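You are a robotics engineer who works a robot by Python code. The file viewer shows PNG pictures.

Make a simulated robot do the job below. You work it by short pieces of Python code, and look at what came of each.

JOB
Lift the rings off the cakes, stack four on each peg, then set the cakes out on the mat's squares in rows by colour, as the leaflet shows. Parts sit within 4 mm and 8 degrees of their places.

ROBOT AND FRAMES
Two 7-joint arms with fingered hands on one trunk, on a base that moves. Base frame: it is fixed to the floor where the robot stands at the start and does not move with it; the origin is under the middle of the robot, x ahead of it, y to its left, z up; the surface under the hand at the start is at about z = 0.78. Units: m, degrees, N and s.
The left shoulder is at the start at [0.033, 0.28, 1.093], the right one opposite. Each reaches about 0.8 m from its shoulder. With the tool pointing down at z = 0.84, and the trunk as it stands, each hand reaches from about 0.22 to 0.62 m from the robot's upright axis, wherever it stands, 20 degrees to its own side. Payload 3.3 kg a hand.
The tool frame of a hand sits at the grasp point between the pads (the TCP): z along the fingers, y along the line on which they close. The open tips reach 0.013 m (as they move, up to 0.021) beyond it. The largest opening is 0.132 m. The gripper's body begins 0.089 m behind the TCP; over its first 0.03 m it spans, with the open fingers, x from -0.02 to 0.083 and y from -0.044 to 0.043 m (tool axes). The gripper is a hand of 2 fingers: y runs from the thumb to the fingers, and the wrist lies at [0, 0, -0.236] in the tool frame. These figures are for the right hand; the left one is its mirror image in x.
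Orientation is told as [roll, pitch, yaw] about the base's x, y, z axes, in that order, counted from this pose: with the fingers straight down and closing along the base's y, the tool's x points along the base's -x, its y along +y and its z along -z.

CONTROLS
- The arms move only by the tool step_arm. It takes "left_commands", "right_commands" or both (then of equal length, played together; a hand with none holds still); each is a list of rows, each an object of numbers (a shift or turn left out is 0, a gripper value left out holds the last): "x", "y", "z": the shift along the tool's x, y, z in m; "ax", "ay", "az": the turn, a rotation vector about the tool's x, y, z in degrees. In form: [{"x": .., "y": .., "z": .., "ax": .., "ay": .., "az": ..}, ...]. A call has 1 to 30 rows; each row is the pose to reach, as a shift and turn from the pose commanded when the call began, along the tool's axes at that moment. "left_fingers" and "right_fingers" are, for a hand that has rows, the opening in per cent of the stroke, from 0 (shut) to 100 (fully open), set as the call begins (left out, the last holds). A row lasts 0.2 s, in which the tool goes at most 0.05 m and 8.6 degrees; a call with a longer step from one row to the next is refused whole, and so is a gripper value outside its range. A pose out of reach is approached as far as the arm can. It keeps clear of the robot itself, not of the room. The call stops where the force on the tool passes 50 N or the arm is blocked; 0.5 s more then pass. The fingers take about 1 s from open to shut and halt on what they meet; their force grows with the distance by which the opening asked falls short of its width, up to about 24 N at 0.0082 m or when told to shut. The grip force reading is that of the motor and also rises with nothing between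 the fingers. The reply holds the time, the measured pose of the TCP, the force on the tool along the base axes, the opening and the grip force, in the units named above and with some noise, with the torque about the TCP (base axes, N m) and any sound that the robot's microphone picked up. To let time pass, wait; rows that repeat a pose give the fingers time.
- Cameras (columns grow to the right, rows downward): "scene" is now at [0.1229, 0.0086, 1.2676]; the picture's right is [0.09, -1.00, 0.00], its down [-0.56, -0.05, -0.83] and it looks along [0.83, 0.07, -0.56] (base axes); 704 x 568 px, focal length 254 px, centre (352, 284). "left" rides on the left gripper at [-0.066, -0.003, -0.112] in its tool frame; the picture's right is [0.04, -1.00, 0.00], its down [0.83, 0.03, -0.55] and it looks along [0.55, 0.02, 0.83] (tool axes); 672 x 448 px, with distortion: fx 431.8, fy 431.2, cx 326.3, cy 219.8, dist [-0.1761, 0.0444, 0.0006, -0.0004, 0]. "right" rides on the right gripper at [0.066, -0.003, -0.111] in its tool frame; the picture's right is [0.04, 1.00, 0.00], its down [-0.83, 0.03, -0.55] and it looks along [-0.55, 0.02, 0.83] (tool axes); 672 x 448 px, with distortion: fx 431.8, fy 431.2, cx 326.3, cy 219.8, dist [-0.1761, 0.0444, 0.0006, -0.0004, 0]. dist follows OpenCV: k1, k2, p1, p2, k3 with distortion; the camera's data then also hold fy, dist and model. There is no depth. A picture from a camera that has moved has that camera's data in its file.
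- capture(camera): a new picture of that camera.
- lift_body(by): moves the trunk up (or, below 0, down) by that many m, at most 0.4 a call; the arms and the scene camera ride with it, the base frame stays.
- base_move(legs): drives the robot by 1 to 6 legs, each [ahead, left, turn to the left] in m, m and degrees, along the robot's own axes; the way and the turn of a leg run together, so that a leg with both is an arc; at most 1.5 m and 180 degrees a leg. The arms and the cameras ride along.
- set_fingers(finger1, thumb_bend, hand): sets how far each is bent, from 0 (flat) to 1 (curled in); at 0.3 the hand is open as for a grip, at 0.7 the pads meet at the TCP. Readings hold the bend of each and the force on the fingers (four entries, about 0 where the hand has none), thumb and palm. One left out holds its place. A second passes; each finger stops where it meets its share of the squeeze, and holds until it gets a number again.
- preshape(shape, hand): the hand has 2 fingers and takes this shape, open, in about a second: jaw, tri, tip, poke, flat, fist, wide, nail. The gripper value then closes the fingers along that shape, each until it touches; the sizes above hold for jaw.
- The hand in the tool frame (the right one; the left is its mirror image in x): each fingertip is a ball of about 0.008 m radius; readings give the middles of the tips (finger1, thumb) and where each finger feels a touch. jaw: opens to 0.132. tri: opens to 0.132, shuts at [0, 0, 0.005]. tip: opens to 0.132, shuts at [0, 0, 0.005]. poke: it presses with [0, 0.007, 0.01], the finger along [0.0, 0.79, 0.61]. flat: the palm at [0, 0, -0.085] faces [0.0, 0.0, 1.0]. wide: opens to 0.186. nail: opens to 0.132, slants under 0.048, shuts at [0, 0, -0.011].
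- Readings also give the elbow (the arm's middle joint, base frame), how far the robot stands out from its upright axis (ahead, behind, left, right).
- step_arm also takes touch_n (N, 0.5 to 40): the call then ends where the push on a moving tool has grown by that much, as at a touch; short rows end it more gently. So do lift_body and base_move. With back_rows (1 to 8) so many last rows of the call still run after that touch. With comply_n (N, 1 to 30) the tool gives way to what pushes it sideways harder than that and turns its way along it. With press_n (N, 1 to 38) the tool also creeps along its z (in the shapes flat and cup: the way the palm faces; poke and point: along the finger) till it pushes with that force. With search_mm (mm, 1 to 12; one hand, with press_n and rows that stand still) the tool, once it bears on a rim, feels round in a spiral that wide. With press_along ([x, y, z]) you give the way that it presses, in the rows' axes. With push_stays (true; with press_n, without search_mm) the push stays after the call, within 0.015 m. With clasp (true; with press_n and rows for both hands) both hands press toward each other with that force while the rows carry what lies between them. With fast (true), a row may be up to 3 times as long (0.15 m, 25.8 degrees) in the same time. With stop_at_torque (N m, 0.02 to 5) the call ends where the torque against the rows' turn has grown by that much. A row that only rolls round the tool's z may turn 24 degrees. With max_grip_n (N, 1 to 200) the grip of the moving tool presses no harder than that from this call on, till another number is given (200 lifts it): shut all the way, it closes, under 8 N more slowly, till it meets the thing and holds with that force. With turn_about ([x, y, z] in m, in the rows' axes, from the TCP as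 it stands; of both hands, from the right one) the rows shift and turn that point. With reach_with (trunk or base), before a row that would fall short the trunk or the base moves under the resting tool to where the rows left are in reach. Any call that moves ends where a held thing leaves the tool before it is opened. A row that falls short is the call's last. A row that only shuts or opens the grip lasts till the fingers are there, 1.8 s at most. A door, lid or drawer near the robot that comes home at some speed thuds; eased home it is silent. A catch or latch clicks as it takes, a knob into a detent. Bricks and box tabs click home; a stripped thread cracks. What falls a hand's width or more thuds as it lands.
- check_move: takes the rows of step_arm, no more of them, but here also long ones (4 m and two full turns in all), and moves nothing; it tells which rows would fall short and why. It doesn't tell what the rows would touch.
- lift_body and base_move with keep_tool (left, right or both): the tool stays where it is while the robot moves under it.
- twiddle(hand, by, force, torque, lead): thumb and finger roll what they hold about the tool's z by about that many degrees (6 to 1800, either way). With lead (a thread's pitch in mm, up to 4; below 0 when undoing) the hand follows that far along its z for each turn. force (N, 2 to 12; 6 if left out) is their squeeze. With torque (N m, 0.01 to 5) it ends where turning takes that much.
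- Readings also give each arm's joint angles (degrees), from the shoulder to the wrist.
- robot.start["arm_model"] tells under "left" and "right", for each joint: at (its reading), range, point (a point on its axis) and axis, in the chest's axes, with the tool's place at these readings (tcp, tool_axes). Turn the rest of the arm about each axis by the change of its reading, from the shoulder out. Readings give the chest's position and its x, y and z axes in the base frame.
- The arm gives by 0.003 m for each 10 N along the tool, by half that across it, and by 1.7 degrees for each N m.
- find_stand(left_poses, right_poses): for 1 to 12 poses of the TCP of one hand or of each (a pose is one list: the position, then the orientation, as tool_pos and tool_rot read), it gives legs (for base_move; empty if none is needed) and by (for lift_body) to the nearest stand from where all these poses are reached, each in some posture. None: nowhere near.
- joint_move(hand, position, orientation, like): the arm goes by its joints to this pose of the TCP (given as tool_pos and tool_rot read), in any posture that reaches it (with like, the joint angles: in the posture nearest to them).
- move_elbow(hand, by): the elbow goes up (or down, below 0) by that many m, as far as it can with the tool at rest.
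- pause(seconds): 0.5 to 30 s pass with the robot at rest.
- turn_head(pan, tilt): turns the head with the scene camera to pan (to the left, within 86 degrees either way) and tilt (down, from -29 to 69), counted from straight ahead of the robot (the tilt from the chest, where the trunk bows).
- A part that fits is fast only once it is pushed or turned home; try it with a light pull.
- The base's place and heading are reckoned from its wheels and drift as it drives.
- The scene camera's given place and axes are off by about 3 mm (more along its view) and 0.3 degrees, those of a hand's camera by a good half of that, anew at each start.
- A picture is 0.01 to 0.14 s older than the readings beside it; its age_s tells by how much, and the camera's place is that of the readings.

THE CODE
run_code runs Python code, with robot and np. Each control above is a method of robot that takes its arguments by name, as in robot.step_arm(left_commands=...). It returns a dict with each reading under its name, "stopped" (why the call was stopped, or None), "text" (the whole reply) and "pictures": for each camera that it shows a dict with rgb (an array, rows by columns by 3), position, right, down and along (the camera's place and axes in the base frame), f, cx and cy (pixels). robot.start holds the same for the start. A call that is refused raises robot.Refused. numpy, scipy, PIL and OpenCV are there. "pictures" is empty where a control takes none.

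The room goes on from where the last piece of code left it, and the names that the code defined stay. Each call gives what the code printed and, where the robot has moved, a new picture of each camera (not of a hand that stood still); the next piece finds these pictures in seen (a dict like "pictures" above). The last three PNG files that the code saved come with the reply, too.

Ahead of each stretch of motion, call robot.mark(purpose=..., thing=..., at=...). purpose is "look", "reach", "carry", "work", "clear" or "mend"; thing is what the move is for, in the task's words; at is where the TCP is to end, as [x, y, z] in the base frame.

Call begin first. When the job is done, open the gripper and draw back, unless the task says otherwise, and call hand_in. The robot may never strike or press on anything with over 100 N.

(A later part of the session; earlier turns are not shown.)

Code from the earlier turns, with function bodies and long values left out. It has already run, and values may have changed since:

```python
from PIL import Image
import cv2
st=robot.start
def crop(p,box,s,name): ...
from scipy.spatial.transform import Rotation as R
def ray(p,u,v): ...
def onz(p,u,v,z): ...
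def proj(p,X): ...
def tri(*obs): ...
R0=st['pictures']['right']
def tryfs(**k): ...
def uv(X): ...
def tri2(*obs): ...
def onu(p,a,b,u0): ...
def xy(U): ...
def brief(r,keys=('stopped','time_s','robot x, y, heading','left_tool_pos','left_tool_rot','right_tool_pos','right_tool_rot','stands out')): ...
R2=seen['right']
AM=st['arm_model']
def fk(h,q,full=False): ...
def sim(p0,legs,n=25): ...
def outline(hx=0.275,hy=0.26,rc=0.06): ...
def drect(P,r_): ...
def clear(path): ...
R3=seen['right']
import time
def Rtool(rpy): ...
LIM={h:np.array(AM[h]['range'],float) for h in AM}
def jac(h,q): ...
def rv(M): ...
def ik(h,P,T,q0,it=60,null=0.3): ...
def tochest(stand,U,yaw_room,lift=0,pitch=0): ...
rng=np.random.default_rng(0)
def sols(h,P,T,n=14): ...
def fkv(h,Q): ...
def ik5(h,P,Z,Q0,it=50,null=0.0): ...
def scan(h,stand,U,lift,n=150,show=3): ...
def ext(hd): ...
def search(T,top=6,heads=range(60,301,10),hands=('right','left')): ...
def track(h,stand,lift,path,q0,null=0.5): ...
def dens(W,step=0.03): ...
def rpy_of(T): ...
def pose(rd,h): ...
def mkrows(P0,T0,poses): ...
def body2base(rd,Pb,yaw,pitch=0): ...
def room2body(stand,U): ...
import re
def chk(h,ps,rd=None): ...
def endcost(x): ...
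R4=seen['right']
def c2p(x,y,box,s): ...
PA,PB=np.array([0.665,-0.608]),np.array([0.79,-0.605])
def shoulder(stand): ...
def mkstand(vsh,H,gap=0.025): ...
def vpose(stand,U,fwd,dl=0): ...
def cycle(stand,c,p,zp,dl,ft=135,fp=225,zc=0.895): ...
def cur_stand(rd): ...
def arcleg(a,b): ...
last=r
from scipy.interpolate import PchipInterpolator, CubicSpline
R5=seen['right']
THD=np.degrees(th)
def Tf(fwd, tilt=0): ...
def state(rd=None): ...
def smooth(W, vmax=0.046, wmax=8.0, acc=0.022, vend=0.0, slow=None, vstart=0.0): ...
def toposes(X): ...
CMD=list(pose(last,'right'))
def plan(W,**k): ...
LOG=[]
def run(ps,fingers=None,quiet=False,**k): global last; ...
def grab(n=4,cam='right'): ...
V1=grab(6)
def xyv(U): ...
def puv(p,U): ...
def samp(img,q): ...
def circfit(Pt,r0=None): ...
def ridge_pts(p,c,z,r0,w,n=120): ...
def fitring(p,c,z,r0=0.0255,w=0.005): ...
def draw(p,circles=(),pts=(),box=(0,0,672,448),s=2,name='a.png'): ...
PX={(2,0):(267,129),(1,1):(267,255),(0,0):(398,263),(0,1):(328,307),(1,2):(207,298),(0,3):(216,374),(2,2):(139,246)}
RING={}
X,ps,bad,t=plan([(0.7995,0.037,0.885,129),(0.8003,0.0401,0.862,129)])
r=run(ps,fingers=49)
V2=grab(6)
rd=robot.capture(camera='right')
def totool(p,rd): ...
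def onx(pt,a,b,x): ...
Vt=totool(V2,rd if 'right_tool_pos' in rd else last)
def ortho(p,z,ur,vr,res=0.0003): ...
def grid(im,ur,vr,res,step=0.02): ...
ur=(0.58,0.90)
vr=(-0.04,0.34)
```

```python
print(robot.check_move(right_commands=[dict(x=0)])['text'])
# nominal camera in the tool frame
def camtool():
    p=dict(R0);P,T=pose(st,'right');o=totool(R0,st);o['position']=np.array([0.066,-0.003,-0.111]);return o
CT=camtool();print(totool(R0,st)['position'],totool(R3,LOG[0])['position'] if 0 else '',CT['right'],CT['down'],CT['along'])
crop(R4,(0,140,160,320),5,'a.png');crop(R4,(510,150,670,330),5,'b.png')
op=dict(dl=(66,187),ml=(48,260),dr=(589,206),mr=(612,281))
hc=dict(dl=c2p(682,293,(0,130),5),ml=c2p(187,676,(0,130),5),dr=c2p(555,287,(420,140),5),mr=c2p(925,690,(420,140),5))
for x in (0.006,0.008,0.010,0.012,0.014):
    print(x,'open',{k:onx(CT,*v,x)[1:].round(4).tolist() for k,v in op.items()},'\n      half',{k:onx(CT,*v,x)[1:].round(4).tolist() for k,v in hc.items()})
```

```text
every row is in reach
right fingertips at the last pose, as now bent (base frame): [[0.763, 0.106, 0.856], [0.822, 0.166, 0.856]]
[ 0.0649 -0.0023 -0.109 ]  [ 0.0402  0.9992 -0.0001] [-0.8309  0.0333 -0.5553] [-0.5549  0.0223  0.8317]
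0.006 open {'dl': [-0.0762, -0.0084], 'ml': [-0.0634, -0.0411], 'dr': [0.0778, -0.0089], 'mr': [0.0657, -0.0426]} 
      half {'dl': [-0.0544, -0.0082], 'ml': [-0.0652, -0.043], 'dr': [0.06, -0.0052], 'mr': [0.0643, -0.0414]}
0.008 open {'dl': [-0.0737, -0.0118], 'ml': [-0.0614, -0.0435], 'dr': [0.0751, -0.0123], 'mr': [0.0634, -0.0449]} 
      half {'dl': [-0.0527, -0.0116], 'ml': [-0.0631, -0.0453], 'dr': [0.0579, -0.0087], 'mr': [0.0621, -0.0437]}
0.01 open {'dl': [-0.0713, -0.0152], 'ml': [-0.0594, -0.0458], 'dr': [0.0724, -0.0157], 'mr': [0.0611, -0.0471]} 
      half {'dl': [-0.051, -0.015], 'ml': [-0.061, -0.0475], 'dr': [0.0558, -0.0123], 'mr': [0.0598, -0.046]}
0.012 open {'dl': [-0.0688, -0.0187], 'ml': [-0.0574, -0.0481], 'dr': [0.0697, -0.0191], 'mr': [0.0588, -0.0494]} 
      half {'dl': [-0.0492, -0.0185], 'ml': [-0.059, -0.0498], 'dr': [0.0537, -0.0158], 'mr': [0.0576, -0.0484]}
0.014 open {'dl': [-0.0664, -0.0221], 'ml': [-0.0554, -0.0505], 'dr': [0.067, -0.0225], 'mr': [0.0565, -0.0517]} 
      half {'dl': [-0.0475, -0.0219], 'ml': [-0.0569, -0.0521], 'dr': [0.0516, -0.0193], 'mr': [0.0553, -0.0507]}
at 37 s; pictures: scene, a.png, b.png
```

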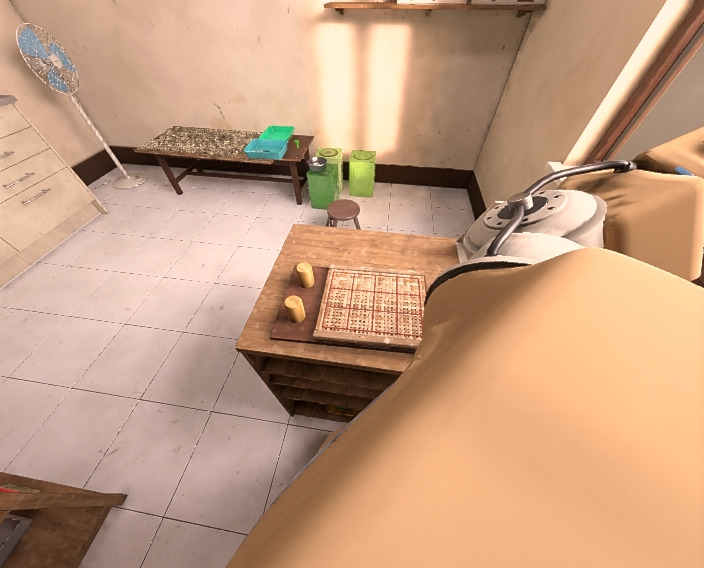

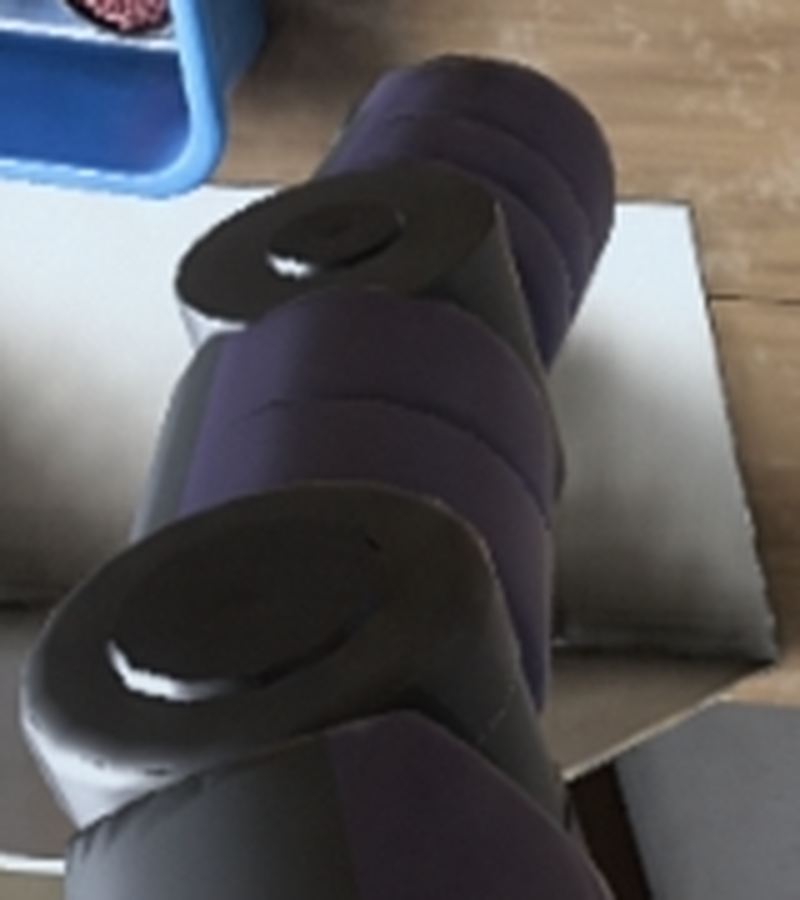

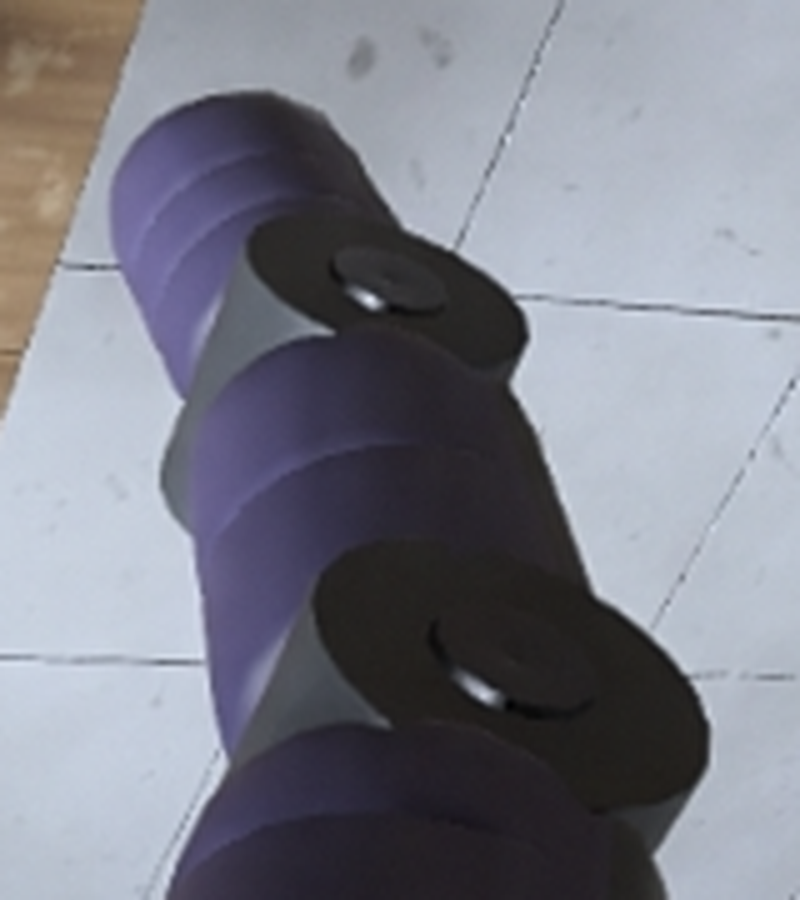

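```python
for rd in [st]+LOG:
    if 'right' in rd['pictures']:
        o=totool(rd['pictures']['right'],rd);print(o['position'],o['right'],o['along'],rd['pictures']['right']['position'],rd['right_tool_pos'])
    else: print(rd['pictures'].keys())
print(V1['position'],V2['position'],seen['right']['position'])
TUBC=np.array([0.7425,0.151]);TUBA=np.radians(-5.6);ZF=0.780
def handpts(g):
    P=[];a=np.linspace(0,2*np.pi,12,endpoint=False)
    for s in(1,-1):
        tip=np.array([0,s*(g/2+0.008),0.005]);dj=np.array([0,s*(0.053+(g-0.068)*0.3),-0.015]);mj=np.array([0,s*0.060,-0.047]);bj=np.array([0,s*0.035,-0.10])
        for A,Bq,ra,rb in((tip,dj,.008,.009),(dj,mj,.009,.011),(mj,bj,.012,.014)):
            for f in np.linspace(0,1,6): P.append([*(A+(Bq-A)*f),ra+(rb-ra)*f])
        for J,rr,hw in((dj,.009,.010),(mj,.011,.012)):
            for x in(-hw,hw): P+=[[x,J[1]+rr*np.cos(t),J[2]+rr*np.sin(t),0] for t in a]
    for x in(-0.022,0.03,0.083):
        for y in(-0.044,0,0.044):
            for z in(-0.089,-0.12): P.append([x,y,z,0])
    return np.array(P)
def tubclear(U,fwd,tilt,g):
    H=handpts(g);T=R.from_euler('z',-THD,degrees=True).as_matrix()@Tf(fwd,tilt);X=H[:,:3]@T.T+U
    c,s=np.cos(TUBA),np.sin(TUBA);d=X[:,:2]-TUBC;a=np.abs(c*d[:,0]+s*d[:,1]);b=np.abs(-s*d[:,0]+c*d[:,1])
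    f=np.clip((X[:,2]-ZF)/0.06,0,1);ha=0.1035+0.0115*f;hb=0.1375+0.0125*f;rc=0.016+0.012*f
    qa,qb=a-(ha-rc),b-(hb-rc);sd=np.hypot(np.maximum(qa,0),np.maximum(qb,0))+np.minimum(np.maximum(qa,qb),0)-rc
    up=np.maximum(X[:,2]-(ZF+0.062),0)
    cl=np.where(up>0,np.hypot(np.maximum(-sd,0),up),-sd)-H[:,3]
    return cl.min(),(cl[H[:,3]>0]).min()
ZR=0.796
for k in PX:
    c=uv(onz(V1,*PX[k],ZR));x1,e,fr,q=fitring(V1,c,ZR,0.027);RING[k]=x1;print(k,x1)
def tcp_for(c,zb,fwd,tilt):
    # TCP such that the middle between the two tip balls is at (c, zb)
    T=R.from_euler('z',-THD,degrees=True).as_matrix()@Tf(fwd,tilt);return np.r_[c[0],c[1],zb]-0.005*T[:,2]
for tl in (0,-15,-20,-25,-30): print(tl,np.round(tubclear(tcp_for(RING[(2,0)],ZF+0.010,129,tl),129,tl,0.063),4))
```

```text
[ 0.0649 -0.0023 -0.109 ] [ 0.0402  0.9992 -0.0001] [-0.5549  0.0223  0.8317] [ 0.3314 -0.1062  1.2121] [0.3961, -0.1041, 1.103]
dict_keys([])
dict_keys([])
[0.8364 0.0507 1.0342] [0.8421 0.0898 0.9715] [0.8421 0.0898 0.9715]
(2, 0) [0.7981 0.0455 0.0271]
(1, 1) [0.7391 0.1182 0.0271]
(0, 0) [0.667  0.0591 0.0268]
(0, 1) [0.6737 0.1248 0.027 ]
(1, 2) [0.7459 0.1841 0.0271]
(0, 3) [0.6873 0.2563 0.0268]
(2, 2) [0.8118 0.1774 0.0272]
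0 [-0.0096 -0.0053]
-15 [-0.003   0.0015]
-20 [-0.0018  0.0025]
-25 [-0.0007  0.0035]
-30 [0.0005 0.0037]
at 37 s; pictures: none, as the robot has not moved
```

```python
for p,pos,rot in [(R0,st['right_tool_pos'],st['right_tool_rot']),(R2,[0.4875,-0.7804,1.1022],[-0.2,0.1,8.1]),(R3,[0.811,-0.5775,1.1031],[-0.3,0.2,99.1]),(R4,[0.8875,-0.2999,1.2626],[-0.2,0.1,-171.9]),(R5,[1.0392,-0.5545,1.2611],[-0.3,0.2,-110.3]),(V1,LOG[0]['right_tool_pos'],LOG[0]['right_tool_rot']),(V2,LOG[1]['right_tool_pos'],LOG[1]['right_tool_rot'])]:
    o=totool(p,dict(right_tool_pos=pos,right_tool_rot=rot));print(o['position'],o['right'],o['along'])
c=robot.capture(camera='right');print(c['text'],c['taken'])
for rd in [st]+LOG:
    P,T=fk('right',rd['right_joint angles']);Rc=np.array(rd['chest axes']).T
    print('fk-reading',(Rc@P+rd['chest position']-rd['right_tool_pos'])*1000)
print(robot.check_move(right_commands=[dict(x=0)])['text'],CMD[0]+CMD[1]@[0,0,0.005])
```

```text
[ 0.0649 -0.0023 -0.109 ] [ 0.0402  0.9992 -0.0001] [-0.5549  0.0223  0.8317]
[ 0.0641 -0.0027 -0.1089] [ 0.0411  0.9992 -0.0019] [-0.5522  0.0242  0.8334]
[ 0.0661 -0.0043 -0.1088] [ 0.0398  0.9993 -0.003 ] [-0.5529  0.0244  0.8329]
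[ 0.0673 -0.0027 -0.109 ] [ 0.0398  0.9992 -0.0022] [-0.5516  0.0239  0.8338]
[ 0.067  -0.0017 -0.1109] [ 0.0394  0.9992 -0.0021] [-0.5546  0.0236  0.8319]
[ 0.0661 -0.0029 -0.1107] [0.042  0.9991 0.002 ] [-0.5512  0.0214  0.8341]
[ 0.0662 -0.0039 -0.1096] [ 0.0403  0.9992 -0.0018] [-0.552   0.0237  0.8335]
taken 
fk-reading [-4.6165 -1.1429  1.6951]
fk-reading [1.6758 2.6052 0.2824]
fk-reading [ 1.0637  2.6614 -0.506 ]
every row is in reach
right fingertips at the last pose, as now bent (base frame): [[0.763, 0.106, 0.856], [0.822, 0.166, 0.856]] [0.7902 0.1332 0.857 ]
at 37 s; pictures: scene
```

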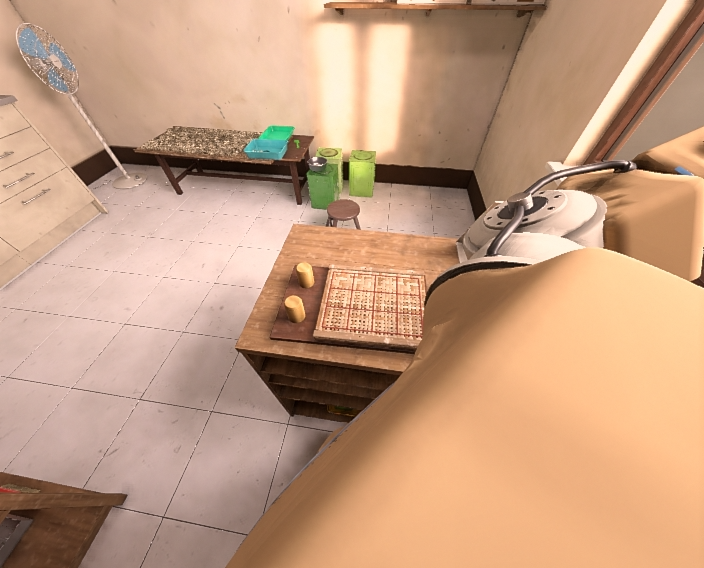

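```python
def tips_at(row):
    t=robot.check_move(right_commands=[row])['text']
    m=re.search(r'base frame\): (\[\[.*?\]\])',t);return np.array(eval(m.group(1)))
def cmd_pose():
    a=tips_at(dict(x=0));ex=(tips_at(dict(x=2.0))-a).mean(0)/2;ey=(tips_at(dict(y=2.0))-a).mean(0)/2
    U,_,Vt_=np.linalg.svd(np.c_[ex,ey,np.cross(ex,ey)]);T=U@Vt_
    return a.mean(0)-T@[0,0,0.005],T
t0=time.time();Pq,Tq=cmd_pose();print(time.time()-t0,uv(Pq),rpy_of(Tq),'mine',uv(CMD[0]),rpy_of(CMD[1]),'read',last['right_tool_rot'])
z_=np.array([-0.5529,0.0233,0.833]);z_/=np.linalg.norm(z_);x_=np.array([0.0403,0.9992,-0.0013]);x_-=z_*(x_@z_);x_/=np.linalg.norm(x_)
MR=np.c_[x_,np.cross(z_,x_),z_];MP=np.array([0.066,-0.003,-0.111])
def camtoolpose(p):
    Cm=np.c_[p['right'],p['down'],p['along']];U,_,Vt_=np.linalg.svd(Cm);T=U@Vt_@MR.T
    return p['position']-T@MP,T
for p in (R0,R2,R3,R4,R5,V1,V2):
    P,T=camtoolpose(p);print(uv(P),rpy_of(T))
```

```text
Traceback (most recent call last):
  File "code40", line 9, in <module>
    t0=time.time();Pq,Tq=cmd_pose();print(time.time()-t0,uv(Pq),rpy_of(Tq),'mine',uv(CMD[0]),rpy_of(CMD[1]),'read',last['right_tool_rot'])
                         ~~~~~~~~^^
  File "code40", line 6, in cmd_pose
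    a=tips_at(dict(x=0));ex=(tips_at(dict(x=2.0))-a).mean(0)/2;ey=(tips_at(dict(y=2.0))-a).mean(0)/2
                             ~~~~~~~^^^^^^^^^^^^^
  File "code40", line 3, in tips_at
    t=robot.check_move(right_commands=[row])['text']
      ~~~~~~~~~~~~~~~~^^^^^^^^^^^^^^^^^^^^^^
Refused: 2.0 is not a number from -1.5 to 1.5
at 37 s; pictures: scene
```

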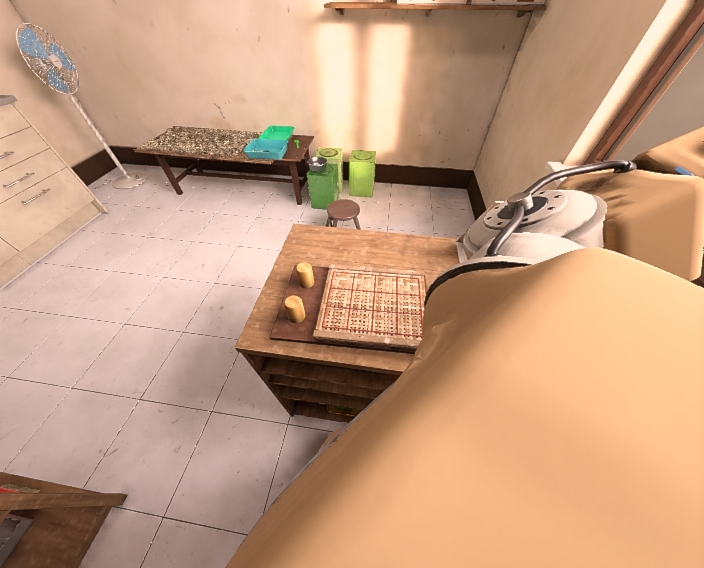

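```python
def cmd_pose():
    a=tips_at(dict(x=0));ex=(tips_at(dict(x=1.2))-a).mean(0)/1.2;ey=(tips_at(dict(y=1.2))-a).mean(0)/1.2
    U,_,Vt_=np.linalg.svd(np.c_[ex,ey,np.cross(ex,ey)]);T=U@Vt_
    return a.mean(0)-T@[0,0,0.005],T
t0=time.time();Pq,Tq=cmd_pose();print(time.time()-t0,uv(Pq),rpy_of(Tq),'mine',uv(CMD[0]),rpy_of(CMD[1]),'read',last['right_tool_rot'])
z_=np.array([-0.5529,0.0233,0.833]);z_/=np.linalg.norm(z_);x_=np.array([0.0403,0.9992,-0.0013]);x_-=z_*(x_@z_);x_/=np.linalg.norm(x_)
MR=np.c_[x_,np.cross(z_,x_),z_];MP=np.array([0.066,-0.003,-0.111])
def camtoolpose(p):
    Cm=np.c_[p['right'],p['down'],p['along']];U,_,Vt_=np.linalg.svd(Cm);T=U@Vt_@MR.T
    return p['position']-T@MP,T
for p in (R0,R2,R3,R4,R5,V1,V2):
    P,T=camtoolpose(p);print(uv(P),rpy_of(T))
```

```text
1.9423480033874512 [0.8029 0.0426 0.861 ] [  0.       0.191  135.6077] mine [0.8003 0.0401 0.862 ] [  0.    0.  135.7] read [0.0, 0.2, 135.7]
[ 0.3827 -0.1492  1.1011] [-0.1631 -0.0369 -0.0064]
[ 0.395  -0.8315  1.1   ] [-0.1655  0.1472  8.1493]
[ 0.7393 -0.6682  1.101 ] [-0.1995  0.1964 99.0687]
[ 0.8479 -0.4017  1.2605] [  -0.1453    0.1856 -171.9239]
[ 0.969  -0.6718  1.2611] [  -0.2463    0.0843 -110.3463]
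[0.7918 0.0002 0.9227] [ -0.2904   0.4121 137.8997]
[0.8032 0.0399 0.8602] [  0.0277   0.2619 135.7026]
at 37 s; pictures: scene
```

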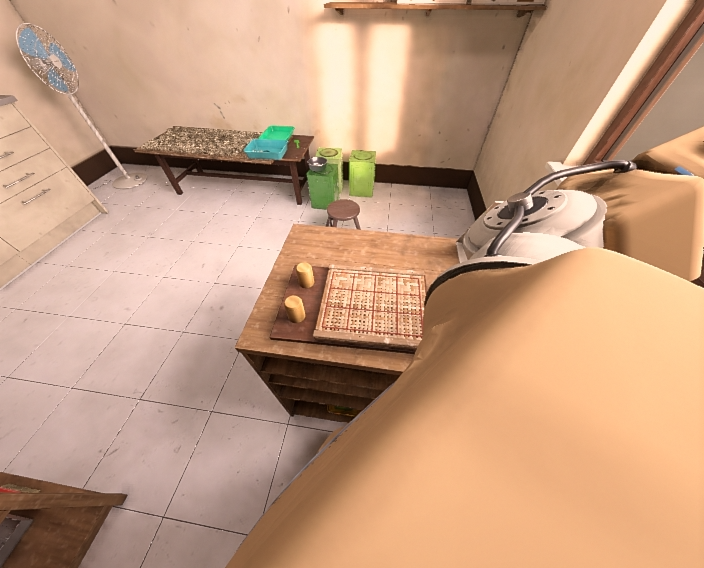

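```python
def Tu(fwd,tilt): return R.from_euler('z',-THD,degrees=True).as_matrix()@Tf(fwd,tilt)
def st5(P,T):
    Tt=R.from_euler('z',-THD,degrees=True).as_matrix()@T
    y=Tt[:,1];fwd=(np.degrees(np.arctan2(y[1],y[0]))-90)%360
    f=np.array([np.cos(np.radians(fwd)),np.sin(np.radians(fwd)),0]);tilt=np.degrees(np.arctan2(Tt[:,2]@f,-Tt[2,2]))
    return np.r_[uv(P+0.005*T[:,2]),fwd,tilt]
def pose5(x):
    T=Tf(x[3],x[4]);return xy(x[:3])-0.005*T[:,2],T
def smooth(W,vmax=0.046,wmax=8.0,acc=0.022,vend=0.0,slow=None,vstart=0.0):
    W=np.array(W,float);sc=np.array([1,1,1,0.0008,0.0008])
    s=np.r_[0,np.cumsum(np.linalg.norm(np.diff(W,axis=0)*sc,axis=1)+1e-6)]
    f=PchipInterpolator(s,W);ss=np.linspace(0,s[-1],1500);X=f(ss)
    dl=np.linalg.norm(np.diff(X[:,:3],axis=0),axis=1);da=np.linalg.norm(np.diff(X[:,3:],axis=0),axis=1)
    dl0=dl+1e-9;dl=np.maximum(dl,da/wmax*vmax)+1e-9
    lim=np.full(len(X),vmax)
    if slow is not None: lim=np.minimum(lim,slow(X))
    lim[0]=min(lim[0],max(vstart,0.004));lim[-1]=min(lim[-1],max(vend,0.004))
    for i in range(1,len(X)): lim[i]=min(lim[i],np.sqrt(lim[i-1]**2+2*acc*dl[i-1]))
    for i in range(len(X)-2,-1,-1): lim[i]=min(lim[i],np.sqrt(lim[i+1]**2+2*acc*dl[i]))
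    t=np.r_[0,np.cumsum(dl/((lim[1:]+lim[:-1])/2))];n=max(1,int(np.ceil(t[-1])))
    tt=np.linspace(0,t[-1],n+1)[1:]
    return np.array([np.interp(tt,t,X[:,k]) for k in range(W.shape[1])]).T
def sync(n=4,axes=True):
    # actual place from the hand camera's data, commanded axes from check_move
    global VW,NOW
    VW=grab(n);P,T=camtoolpose(VW)
    CMD[:]=[P,cmd_pose()[1] if axes else CMD[1]];NOW=st5(P,T);return VW
def chk(h,ps,base=None):
    P0,T0=base or CMD;t=robot.check_move(**{h+'_commands':mkrows(P0,T0,ps)})['text'].split('\n')[0]
    m=re.search(r'short: row ([\d, ]+)',t)
    return ([int(x) for x in m.group(1).replace(',',' ').split()] if m else []),t
def plan(W,check=True,**k):
    x0=st5(*CMD);x0[3]+=360*round((W[0][3]-x0[3])/360)
    X=smooth([x0]+[list(w) for w in W],**k);ps=[pose5(x) for x in X]
    bad,t=chk('right',ps) if check and len(ps)<=30 else ([-1],'unchecked')
    return X,ps,bad,t
def pathclear(X,g): return np.min([tubclear(uv(pose5(x)[0]),x[3],x[4],g) if x[1]>-0.12 else (1,1) for x in X],0).round(4)
def run(ps,fingers=None,quiet=False,**k):
    global last
    a=dict(right_commands=mkrows(*CMD,ps),**k)
    if fingers is not None: a['right_fingers']=float(fingers)
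    r=robot.step_arm(**a);last=r;LOG.append(r)
    P,T=pose(r,'right')
    if r['stopped'] is None and np.linalg.norm(P-ps[-1][0])<0.005: CMD[:]=[np.array(ps[-1][0]),ps[-1][1]]
    else: CMD[:]=[P,T]
    if not quiet: print('t',r['time_s'],'stop',r['stopped'],'at',st5(P,T),'err',(uv(P-ps[-1][0])*1000).round(1),'F',r['right_contact_force'],'gap',r['right_finger_gap'],'grip',r['right_gripper_force'],'\n   tips',r['right_fingertips'],'ff',r['right_finger forces'],'q',r['right_joint angles'],'chest z',r['chest position'][2])
    ex=[l for l in r['text'].split('\n') if not re.match(r'(time_s|left_|right_|trunk travel|robot x|stands out|chest |head pan|right joints allow)',l)]
    if ex: print('   NOTE',ex)
    return r
sync();print(NOW)
x2,e,fr,q=fitring(V2,RING[(2,0)],ZR,0.027);print(x2)
c=x2[:2]+0.001*np.array([np.cos(np.radians(129)),np.sin(np.radians(129))])
X,ps,bad,t=plan([(*c,0.838,129,-20),(*c,0.812,129,-27)]);print(len(ps),t,pathclear(X,0.066))
assert not bad
robot.mark(purpose="reach",thing="first ring",at=list(pose5([*c,0.79,129,-27])[0]))
r=run(ps,fingers=46);V3=sync();print(NOW)
```

```text
[  0.8032   0.0399   0.8552 129.0025  -0.2619]
[0.799  0.0457 0.0271]
6 right hand would fall short: row 5, 6 (row 5: joint 3 at its end (1 is at the shoulder); short by 0.004 m and 1.0 degrees; another posture of the arm reaches the last pose; with reach_with the robot looks for a place from which the rows are in reach) [0.0031 0.0066]
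Traceback (most recent call last):
  File "code42", line 55, in <module>
    assert not bad
           ^^^^^^^
AssertionError
at 37 s; pictures: scene
```

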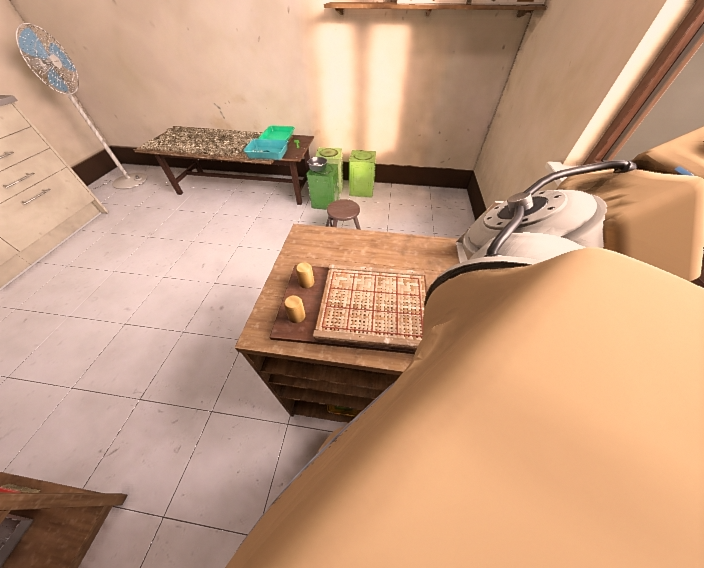

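```python
def tochest_rd(P,T,rd=None):
    rd=rd or last;Rc=np.array(rd['chest axes']).T;U,_,Vt_=np.linalg.svd(Rc);Rc=U@Vt_
    return Rc.T@(P-rd['chest position']),Rc.T@T
def manifold(x5,q0,nstep=60,step=4,rd=None):
    P,T=tochest_rd(*pose5(x5),rd);out=[]
    def proj_(q):
        for _ in range(20):
            p,t,J,_p=jac('right',q);e=np.r_[P-p,0.3*rv(T@t.T)];J=J*np.array([1,1,1,.3,.3,.3])[:,None]
            if np.linalg.norm(e)<1e-5:break
            dq=J.T@np.linalg.solve(J@J.T+1e-6*np.eye(6),e);q=q+np.degrees(dq*min(1,0.3/np.abs(dq).max()))
        return q,J,np.linalg.norm(e)
    q,J,e=proj_(np.array(q0,float));res=[]
    for sg in(1,-1):
        qq=q.copy();nprev=np.linalg.svd(J)[2][-1]*sg;part=[]
        for k in range(nstep):
            qq,Jq,e=proj_(qq+step*nprev);n=np.linalg.svd(Jq)[2][-1];nprev=n*np.sign(n@nprev);part.append(qq.copy())
        res=res+part if sg==-1 else part[::-1]+[q]
    return np.array(res),e
def margin(Q): return np.minimum(Q-LIM['right'][:,0],LIM['right'][:,1]-Q).min(-1)
def elbow(q,rd=None):
    rd=rd or last;return uv(np.array(rd['chest axes']).T@fk('right',q,True)[2][3]+rd['chest position'])
for x5 in ([*c,0.79,129,-27],NOW):
    Q,e=manifold(x5,last['right_joint angles'],70,4);print(x5,e)
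    for q in Q[::5]:
        if margin(q)>-25: print('  ',q.round(),round(margin(q)),elbow(q).round(3))
```

```text
[np.float64(0.7984024252331625), np.float64(0.04650123628389753), 0.79, 129, -27] 8.758026621811598e-08
   [ 105.  122. -172.   44.  -47.   58.   48.] -25 [ 0.823 -0.017  1.188]
[  0.8032   0.0399   0.8552 129.0025  -0.2619] 1.1066634843648572e-07
   [-89.  96. -69. 102.  69.  -4. 109.] -23 [ 0.718 -0.124  1.242]
   [-74.  95. -82. 102.  67.  -3. 108.] -8 [ 0.719 -0.122  1.248]
   [-59.  95. -95. 102.  65.  -3. 107.] 7 [ 0.72  -0.12   1.253]
   [ -44.   96. -108.  103.   63.   -2.  107.] 21 [ 0.722 -0.117  1.259]
   [ -29.   96. -121.  103.   60.   -1.  106.] 24 [ 0.724 -0.114  1.266]
   [ -14.   98. -133.  103.   57.    0.  104.] 14 [ 0.727 -0.11   1.275]
   [   2.  101. -144.  104.   52.    2.  102.] 3 [ 0.733 -0.102  1.289]
   [  16.  106. -151.  105.   43.    5.   99.] -4 [ 0.746 -0.089  1.31 ]
   [  28.  114. -151.  106.   30.    7.   94.] -4 [ 0.77  -0.069  1.334]
   [  38.  122. -149.  107.   16.    9.   88.] -2 [ 0.8   -0.046  1.351]
   [  46.  130. -145.  107.    1.   10.   82.] 2 [ 0.836 -0.023  1.357]
   [  55.  137. -140.  107.  -13.    9.   77.] 7 [ 0.873 -0.002  1.353]
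   [  63.  144. -134.  106.  -28.    8.   71.] 3 [0.909 0.016 1.337]
   [  72.  150. -127.  105.  -42.    5.   65.] -3 [0.941 0.028 1.312]
   [  81.  156. -120.  104.  -55.    1.   60.] -9 [0.968 0.036 1.28 ]
   [  91.  160. -112.  102.  -69.   -4.   55.] -13 [0.988 0.037 1.241]
   [ 100.  162. -103.   99.  -82.  -11.   51.] -15 [0.998 0.032 1.201]
   [110. 164. -94.  97. -94. -18.  48.] -17 [0.999 0.022 1.161]
   [ 119.  163.  -85.   93. -106.  -26.   46.] -22 [0.991 0.008 1.125]
at 37 s; pictures: none, as the robot has not moved
```

```python
def ik7(P,T,Q0,it=40,null=0.0):
    Q=Q0.copy();lo,hi=LIM['right'].T
    for k in range(it):
        p,Tt,pts,axs=fkv('right',Q);E=T@Tt.transpose(0,2,1)
        w=R.from_matrix(E).as_rotvec()
        e=np.c_[P-p,0.3*w]
        J=np.concatenate([np.cross(axs,p[:,None]-pts),0.3*axs],2).transpose(0,2,1)
        Ji=J.transpose(0,2,1)@np.linalg.inv(J@J.transpose(0,2,1)+(1e-3 if k<it/2 and null==0 else 1e-5)*np.eye(6))
        dq=np.einsum('nij,nj->ni',Ji,e)
        if null and k<it-5:
            g=(np.exp(-(Q-lo)/12)-np.exp(-(hi-Q)/12))*null;dq+=g-np.einsum('nij,nj->ni',Ji@J,g)
        n=np.abs(dq).max(1,keepdims=True);dq*=np.minimum(1,0.4/(n+1e-12))
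        Q=Q+np.degrees(dq);Q[:,6]=(Q[:,6]+180)%360-180;Q=np.clip(Q,lo,hi)
    p,Tt,pts,axs=fkv('right',Q);err=np.linalg.norm(np.c_[P-p,0.3*R.from_matrix(T@Tt.transpose(0,2,1)).as_rotvec()],axis=1)
    return Q,err
def allsol(x5,dv=0,dl=0,n=200,show=4):
    x5=np.array(x5,float)-[0,dv,dl,0,0];P,T=tochest_rd(*pose5(x5))
    Q,e=ik7(P,T,rng.uniform(*LIM['right'].T,(n,7)));ok=e<3e-3
    if not ok.any(): return []
    Q,e=ik7(P,T,Q[ok],50,null=0.4);m=margin(Q);out=[]
    for i in np.argsort(-m):
        if e[i]<1e-3 and not any(np.abs(Q[i]-o).max()<35 for o in out): out.append(Q[i])
    return out[:show]
def show(name,x5,**k):
    print('%-14s'%name,' | '.join('%s m%d'%(' '.join('%4d'%v for v in q),margin(q)) for q in allsol(x5,**k)))
RG={k:v[:2] for k,v in RING.items()};RG[(2,3)]=np.array([0.818,0.243])
show('20 hover',[*RG[(2,0)],0.865,129,-15]);show('20',[*RG[(2,0)],0.79,129,-27])
show('00',[*RG[(0,0)],0.79,219,27]);show('00 hov',[*RG[(0,0)],0.865,219,27])
show('01',[*RG[(0,1)],0.79,129,25]);show('11',[*RG[(1,1)],0.79,129,25])
show('mid',[0.70,-0.16,0.87,170,0]);show('mid-',[0.72,-0.16,0.87,170,-27]);show('mid+',[0.66,-0.16,0.87,170,27])
show('mat',[0.70,-0.4,0.88,200,0])
for f,tl in((129,-27),(219,27),(180,27),(225,0)): show('pegA %d %d'%(f,tl),[*PA,0.80,f,tl]);show('  hover',[*PA,0.885,f,tl])
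```

```text
20 hover         66  137 -134   85  -36   34   63 m9 |   90   93  113   76   75   17  124 m8 |  -46   85 -115   74   80   13  126 m3
20              112  119  131   37   56   58  130 m15 |  -51   59  -12   18  -67   67   25 m14 |  -27   46  111   16   68 -105 -154 m9 |  137  138  -32   10  -68  -99  -34 m8
00              113  118  121   39   67   12   38 m16 |   -9   40  137   53   44  -98  123 m9 |  -56   60  -83   29   75    0   50 m8 |  153  123   -1   26   76  -66   82 m7
00 hov           91  108  127   55   79    4   38 m4 |   81  144 -133   74  -18   34  -29 m2
01              126   90  104   81   27  -16  119 m42 |  -24   89 -105   81   27  -16  120 m41 |  -22   14  110   78  -44  -69  -37 m36 |   -4   17  115   83    8  -76  -99 m31
11              124   93  102   92   34  -27  111 m44 |  -26   86 -108   92   36  -28  113 m38 |  -19    6  121   89  -57  -70  -35 m25 |    2   14  124   93   24  -78 -127 m22
mid             118   46  112  119   43   -2   91 m24 |   47  119  -95  119  -41   -2   70 m24 |   11  119  -82  120  -17    0   76 m23
mid-             19  107  -78   92  -43   38   62 m39 |  -18  113  -64   95  -10   43   78 m33 |  130   60  119   94   26   41   96 m27
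mid+            -16    0   58  131   46  -98 -116 m12 |  118   52  121  131   41  -44   80 m12 |   28   -4  113  131  -37  -97 -100 m12 |   52  118 -110  131  -24  -43   67 m12
mat             105    0  124  115   52    0  111 m22 |  -46  120    9  115  -43    1   84 m19 |  101   76 -119  113  -71   -4   77 m12
pegA 129 -27     72   43 -107   43  -44   33  125 m39 |   43   16   49   37  -54  -87   31 m27 |   51    8   43   38   52  -88  -63 m26 |   42    6   44   52   16  -95  -30 m19
  hover          86   51 -108   60  -52   29  130 m31 |   92   19  134   47   75   12 -134 m8 |   44    4   45   69   -2 -112  -10 m2
pegA 219 27      16   21    0   87  -42  -74  -23 m40 |   72   47 -103   86  -47  -33   55 m36 |   13   12    3   90  -10  -77  -59 m35 |   50   47  -66   84  -55  -44   39 m28
  hover          91   49 -112   97  -59  -28   68 m24 |   17   10    4  102    3  -94  -75 m20 |  104  -19  135  101   31  -16  126 m3
pegA 180 27      29   13  -30   70   52  -87  -57 m27 |   33   21  -18   70  -52  -87   33 m27 |   27   19  -20   77  -13  -90    0 m24 |   79   25 -116   65  -65  -22  107 m18
  hover          97   26 -126   80  -70  -12  118 m13 |   29   19  -17   90   -1 -105  -17 m9 |  105  -21  146   89   12   10  169 m0
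pegA 225 0       45   16   13   41  -56  -88  -36 m26 |   80   25 -120   39  -59   19   39 m24 |   43    6    4   48   44  -92 -124 m22 |   38    8    9   57    6  -95  -92 m19
  hover          97   -1  127   58   59   24  136 m19 |   95   31 -124   56  -65   20   45 m18 |   40    9   10   70    0 -112  -86 m2
at 37 s; pictures: none, as the robot has not moved
```

```python
from scipy.optimize import lsq_linear
def simik(q0,ps,rd=None,w=np.ones(7),lam=0.02,sub=3,kn=0.0,qn=None,rw=0.3,klim=0.0,P0T0=None,iters=2):
    q=np.array(q0,float);lo,hi=LIM['right'].T;out=[];errs=[]
    Pp,Tp=fk('right',q)
    for P,T in ps:
        P,T=tochest_rd(P,T,rd);dr=rv(T@Tp.T)
        for s in range(1,sub+1):
            Pt=Pp+(P-Pp)*s/sub;Tt=R.from_rotvec(dr*s/sub).as_matrix()@Tp
            for it in range(iters):
                p,t,J,_=jac('right',q);e=np.r_[Pt-p,rw*rv(Tt@t.T)];J=J*np.array([1,1,1,rw,rw,rw])[:,None]
                g=np.zeros(7)
                if kn: g+=kn*np.radians(qn-q)
                if klim: g+=klim*(np.exp(-(q-lo)/10)-np.exp(-(hi-q)/10))
                free=np.ones(7,bool);dq=np.zeros(7)
                for _k in range(4):
                    Wi=np.diag(free/w);Ji=Wi@J.T@np.linalg.inv(J@Wi@J.T+lam**2*np.eye(6))
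                    fx=np.where(free,0,dq);gg=g*free
                    dq=fx+Ji@(e-J@fx)+gg-Ji@(J@gg)
                    qq=q+np.degrees(dq);v=free&((qq<lo)|(qq>hi))
                    if not v.any():break
                    dq[v]=np.radians(np.clip(qq,lo,hi)-q)[v];free&=~v
                q=np.clip(q+np.degrees(dq),lo,hi)
        p,t=fk('right',q);errs.append(np.linalg.norm(np.r_[P-p,0.3*rv(T@t.T)]));out.append(q.copy());Pp,Tp=P,T
    return np.array(out),np.array(errs)
Wd=[[0.9674,-0.672,1.2561,243,0],(0.80,-0.56,1.025,228,0),(0.71,-0.38,0.895,205,0),(0.695,-0.19,0.875,175,0),(0.735,-0.07,0.895,148,0),(0.79,0.0,0.92,131,0)]
ps1=[pose5(x) for x in smooth(Wd)];qs=[153.2,-13.6,-143.1,63.1,-65.6,82.9,63.1]
ps2=[pose5(x) for x in smooth([Wd[-1],(0.7995,0.037,0.88,129,0),(0.8003,0.0401,0.857,129,0)])]
print('true',LOG[0]['right_joint angles'],LOG[1]['right_joint angles'])
for kw in (dict(),dict(klim=0.02),dict(klim=0.1),dict(kn=0.01,qn=np.array(AM['right']['at'])),dict(kn=0.01,qn=LIM['right'].mean(1)),dict(w=np.array([4,4,2,2,1,1,1.])),dict(lam=0.05)):
    Q,e=simik(qs,ps1,**kw);Q2,e2=simik(LOG[0]['right_joint angles'],ps2,**kw);print(list(kw),Q[-1].round(),e.max().round(4),Q2[-1].round())
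Q,e=simik(qs,ps1);print(Q.round())
```

```text
true [47.0, 147.0, -121.2, 118.6, -25.6, 10.4, 78.3] [54.9, 137.7, -139.9, 106.5, -12.9, 9.8, 76.2]
[] [  47.  147. -120.  119.  -26.   10.   79.] 0.002 [  60.  142. -135.  107.  -22.    8.   73.]
['klim'] [  47.  147. -120.  119.  -26.   10.   79.] 0.0011 [  58.  140. -137.  107.  -19.    9.   75.]
['klim'] [  46.  147. -120.  119.  -25.   10.   79.] 0.0003 [  53.  136. -140.  107.  -11.    9.   78.]
['kn', 'qn'] [  47.  147. -120.  119.  -26.   10.   79.] 0.0021 [  63.  144. -133.  106.  -28.    8.   71.]
['kn', 'qn'] [  47.  147. -120.  119.  -26.   10.   79.] 0.0002 [  61.  143. -135.  107.  -24.    8.   72.]
['w'] [  47.  147. -120.  119.  -26.   10.   79.] 0.006 [  58.  140. -137.  107.  -19.    9.   75.]
['lam'] [  47.  147. -120.  119.  -27.   10.   79.] 0.0113 [  60.  142. -135.  107.  -22.    8.   73.]
[[ 151.  -12. -142.   63.  -66.   80.   63.]
 [ 147.   -5. -134.   71.  -70.   68.   65.]
 [ 143.    4. -129.   80.  -70.   57.   70.]
 [ 140.   12. -127.   89.  -68.   49.   75.]
 [ 138.   19. -127.   96.  -67.   42.   79.]
 [ 135.   25. -129.  102.  -65.   35.   81.]
 [ 133.   31. -131.  107.  -64.   29.   83.]
 [ 131.   36. -134.  111.  -62.   23.   83.]
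 [ 129.   42. -138.  114.  -61.   17.   83.]
 [ 128.   49. -142.  116.  -61.   12.   83.]
 [ 127.   55. -145.  118.  -60.    7.   81.]
 [ 127.   64. -147.  119.  -62.    2.   79.]
 [ 127.   75. -147.  120.  -67.   -3.   76.]
 [ 132.   89. -147.  121.  -77.   -7.   74.]
 [ 121.  101. -130.  121.  -84.  -10.   71.]
 [ 110.  110. -119.  121.  -84.  -11.   69.]
 [ 105.  118. -114.  119.  -84.  -11.   66.]
 [ 102.  125. -110.  117.  -84.  -11.   64.]
 [ 100.  132. -106.  116.  -84.  -10.   65.]
 [  97.  138. -103.  116.  -84.   -8.   66.]
 [  95.  145. -101.  116.  -84.   -7.   67.]
 [  72.  147. -107.  117.  -59.    2.   72.]
 [  52.  147. -117.  119.  -33.    8.   78.]
 [  47.  147. -120.  119.  -26.   10.   79.]]
at 37 s; pictures: none, as the robot has not moved
```

```python
KW=dict(klim=0.07,sub=3,iters=2)
Q,e=simik(last['right_joint angles'],ps,**KW);print('model on refused path',e.round(4),Q[-1].round())
CHB=room2body(np.array(last['robot x, y, heading']),last['chest position'])
def virt(stand,dl):
    # readings of a robot at another stand
    hd=stand[2]+THD;dR=R.from_euler('z',hd-last['robot x, y, heading'][2],degrees=True).as_matrix()
    o=xy([stand[0],stand[1],0]);c_,s_=np.cos(np.radians(hd)),np.sin(np.radians(hd))
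    return {'chest position':o+[c_*CHB[0]-s_*CHB[1],s_*CHB[0]+c_*CHB[1],CHB[2]+dl],'chest axes':(dR@np.array(last['chest axes']).T).T}
RG.update({(1,0):np.array([0.733,0.052]),(2,1):np.array([0.805,0.111]),(0,2):np.array([0.680,0.190]),(1,3):np.array([0.753,0.249])})
CELL={(i,j):np.array([0.6645+0.0645*i,-0.298-0.0645*j]) for i in range(3) for j in range(4)}
def there(c,ft,tl,p,fp,zp,zh,umid=0.69):
    m1=[0.5*(c[0]+umid)+0.005,min(c[1]-0.06,-0.03),0.872,ft+(fp-ft)*0.2,tl]
    W=[[*c,0.79,ft,tl],[*c,0.83,ft,tl],[c[0],c[1]-0.02,0.866,ft+(fp-ft)*0.02,tl],m1,[umid,-0.17,0.872,ft+(fp-ft)*0.5,tl],[p[0],p[1]+0.02,zh,fp,tl],[*p,zh-0.015,fp,tl],[*p,zp,fp,tl]]
    return W
JOB=[((2,0),309,27,PA,235,0.807),((1,1),219,22,PA,235,0.823),((0,0),219,27,PA,235,0.839),((0,1),219,24,PA,235,0.855),
     ((2,2),309,24,PB,245,0.807),((1,2),219,22,PB,245,0.823),((0,3),129,27,PB,235,0.839),((2,3),219,-27,PB,135,0.855),
     ((1,0),309,20,CELL[2,3],315,.835),((1,1),219,10,CELL[2,2],225,.835),((0,2),129,20,CELL[2,1],135,.835),((2,3),219,-22,CELL[2,0],225,.835),
     ((0,0),219,22,CELL[1,3],225,.835),((0,3),129,22,CELL[1,2],135,.835),((1,2),129,15,CELL[1,1],135,.835),((2,1),309,20,CELL[1,0],315,.835),
     ((0,1),219,20,CELL[0,3],225,.835),((1,3),129,20,CELL[0,2],225,.835),((2,0),309,22,CELL[0,1],315,.835),((2,2),309,20,CELL[0,0],315,.835)]
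def simjob(stand,dl,jobs=JOB,umid=0.69,verbose=False):
    rd=virt(stand,dl);q=np.array(last['right_joint angles']);s0=cur_stand(last)
    for f in np.linspace(0,1,8)[1:]: q=simik(q,[pose5(NOW)],virt(s0,dl*f),**KW)[0][-1]
    for f in np.linspace(0,1,8)[1:]: q=simik(q,[pose5(NOW)],virt(s0+(stand-s0)*f,dl),**KW)[0][-1]
    res=[];prev=None
    for k,ft,tl,p,fp,zp in jobs:
        zh=0.888 if p[1]<-0.55 else 0.868
        if prev is None: back=[list(NOW),[*RG[k],0.85,ft,tl],[*RG[k],0.79,ft,tl]]
        else:
            back=there(RG[k],ft,tl,*prev[:4],umid)[::-1]
            for i,w in enumerate(back): w[4]=prev[4]+(tl-prev[4])*[0,0,0,.5,.8,1,1,1][i]
        X=np.r_[smooth(back),smooth(there(RG[k],ft,tl,p,fp,zp,zh,umid))]
        Q,e=simik(q,[pose5(x) for x in X],rd,**KW);q=Q[-1];prev=(p,fp,zp,zh,tl)
        res.append((e.max(),margin(Q).min(),np.abs(np.diff(Q,axis=0)).max()))
        if verbose: print(k,np.round(res[-1],3),X[margin(Q).argmin()].round(2),Q[margin(Q).argmin()].round(),'end',q.round())
    return np.array(res)
t0=time.time()
for H,vs,dl in ((242,-0.17,0.06),(242,-0.2,0.06),(242,-0.17,0.03),(232,-0.17,0.05),(232,-0.2,0.05)):
    s=mkstand(vs,H);res=simjob(s,dl);print(H,vs,dl,'err',(res[:,0]*1000).round().astype(int),'m',res[:,1].round().astype(int),'jump',res[:,2].max().round())
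print(time.time()-t0)
```

```text
model on refused path [0.0001 0.0001 0.0001 0.0005 0.0041 0.0099] [ 105.  127. -147.   39.  -77.   41.   25.]
242 -0.17 0.06 err [249 243   7   0   4   5   0   0  16   0  29  29   0   0   0   1   0   6   0  33] m [0 0 0 6 0 0 8 7 0 0 0 0 1 0 0 0 1 0 0 0] jump 42.0
242 -0.2 0.06 err [223 217   3   9 369  89   1 260  83   1  33  33   0   1   0   9   0   2   1  97] m [0 0 0 0 0 0 0 0 0 0 0 0 1 0 0 0 0 0 0 0] jump 147.0
242 -0.17 0.03 err [ 1  6  0  0 48  1  0  0  2  0 38 38  0  0  0  0  0  0  2 16] m [0 0 0 0 0 0 1 0 0 2 0 0 3 0 0 0 2 0 0 0] jump 33.0
232 -0.17 0.05 err [  3   1   0   2  12 203 156   1   6   1  11  25   0   0   0   9   1   0   4  54] m [ 0  4 17 14  0  0  0  0  2  0  0  0  0  0  0  0  0  0  0  0] jump 58.0
232 -0.2 0.05 err [268 257 257 260 248  16   0   2  12   6  15 293 436 392   0  20 172 168  10  98] m [0 0 0 0 0 0 0 0 0 0 0 0 0 0 1 0 0 0 0 0] jump 85.0
18.700809955596924
at 37 s; pictures: none, as the robot has not moved
```

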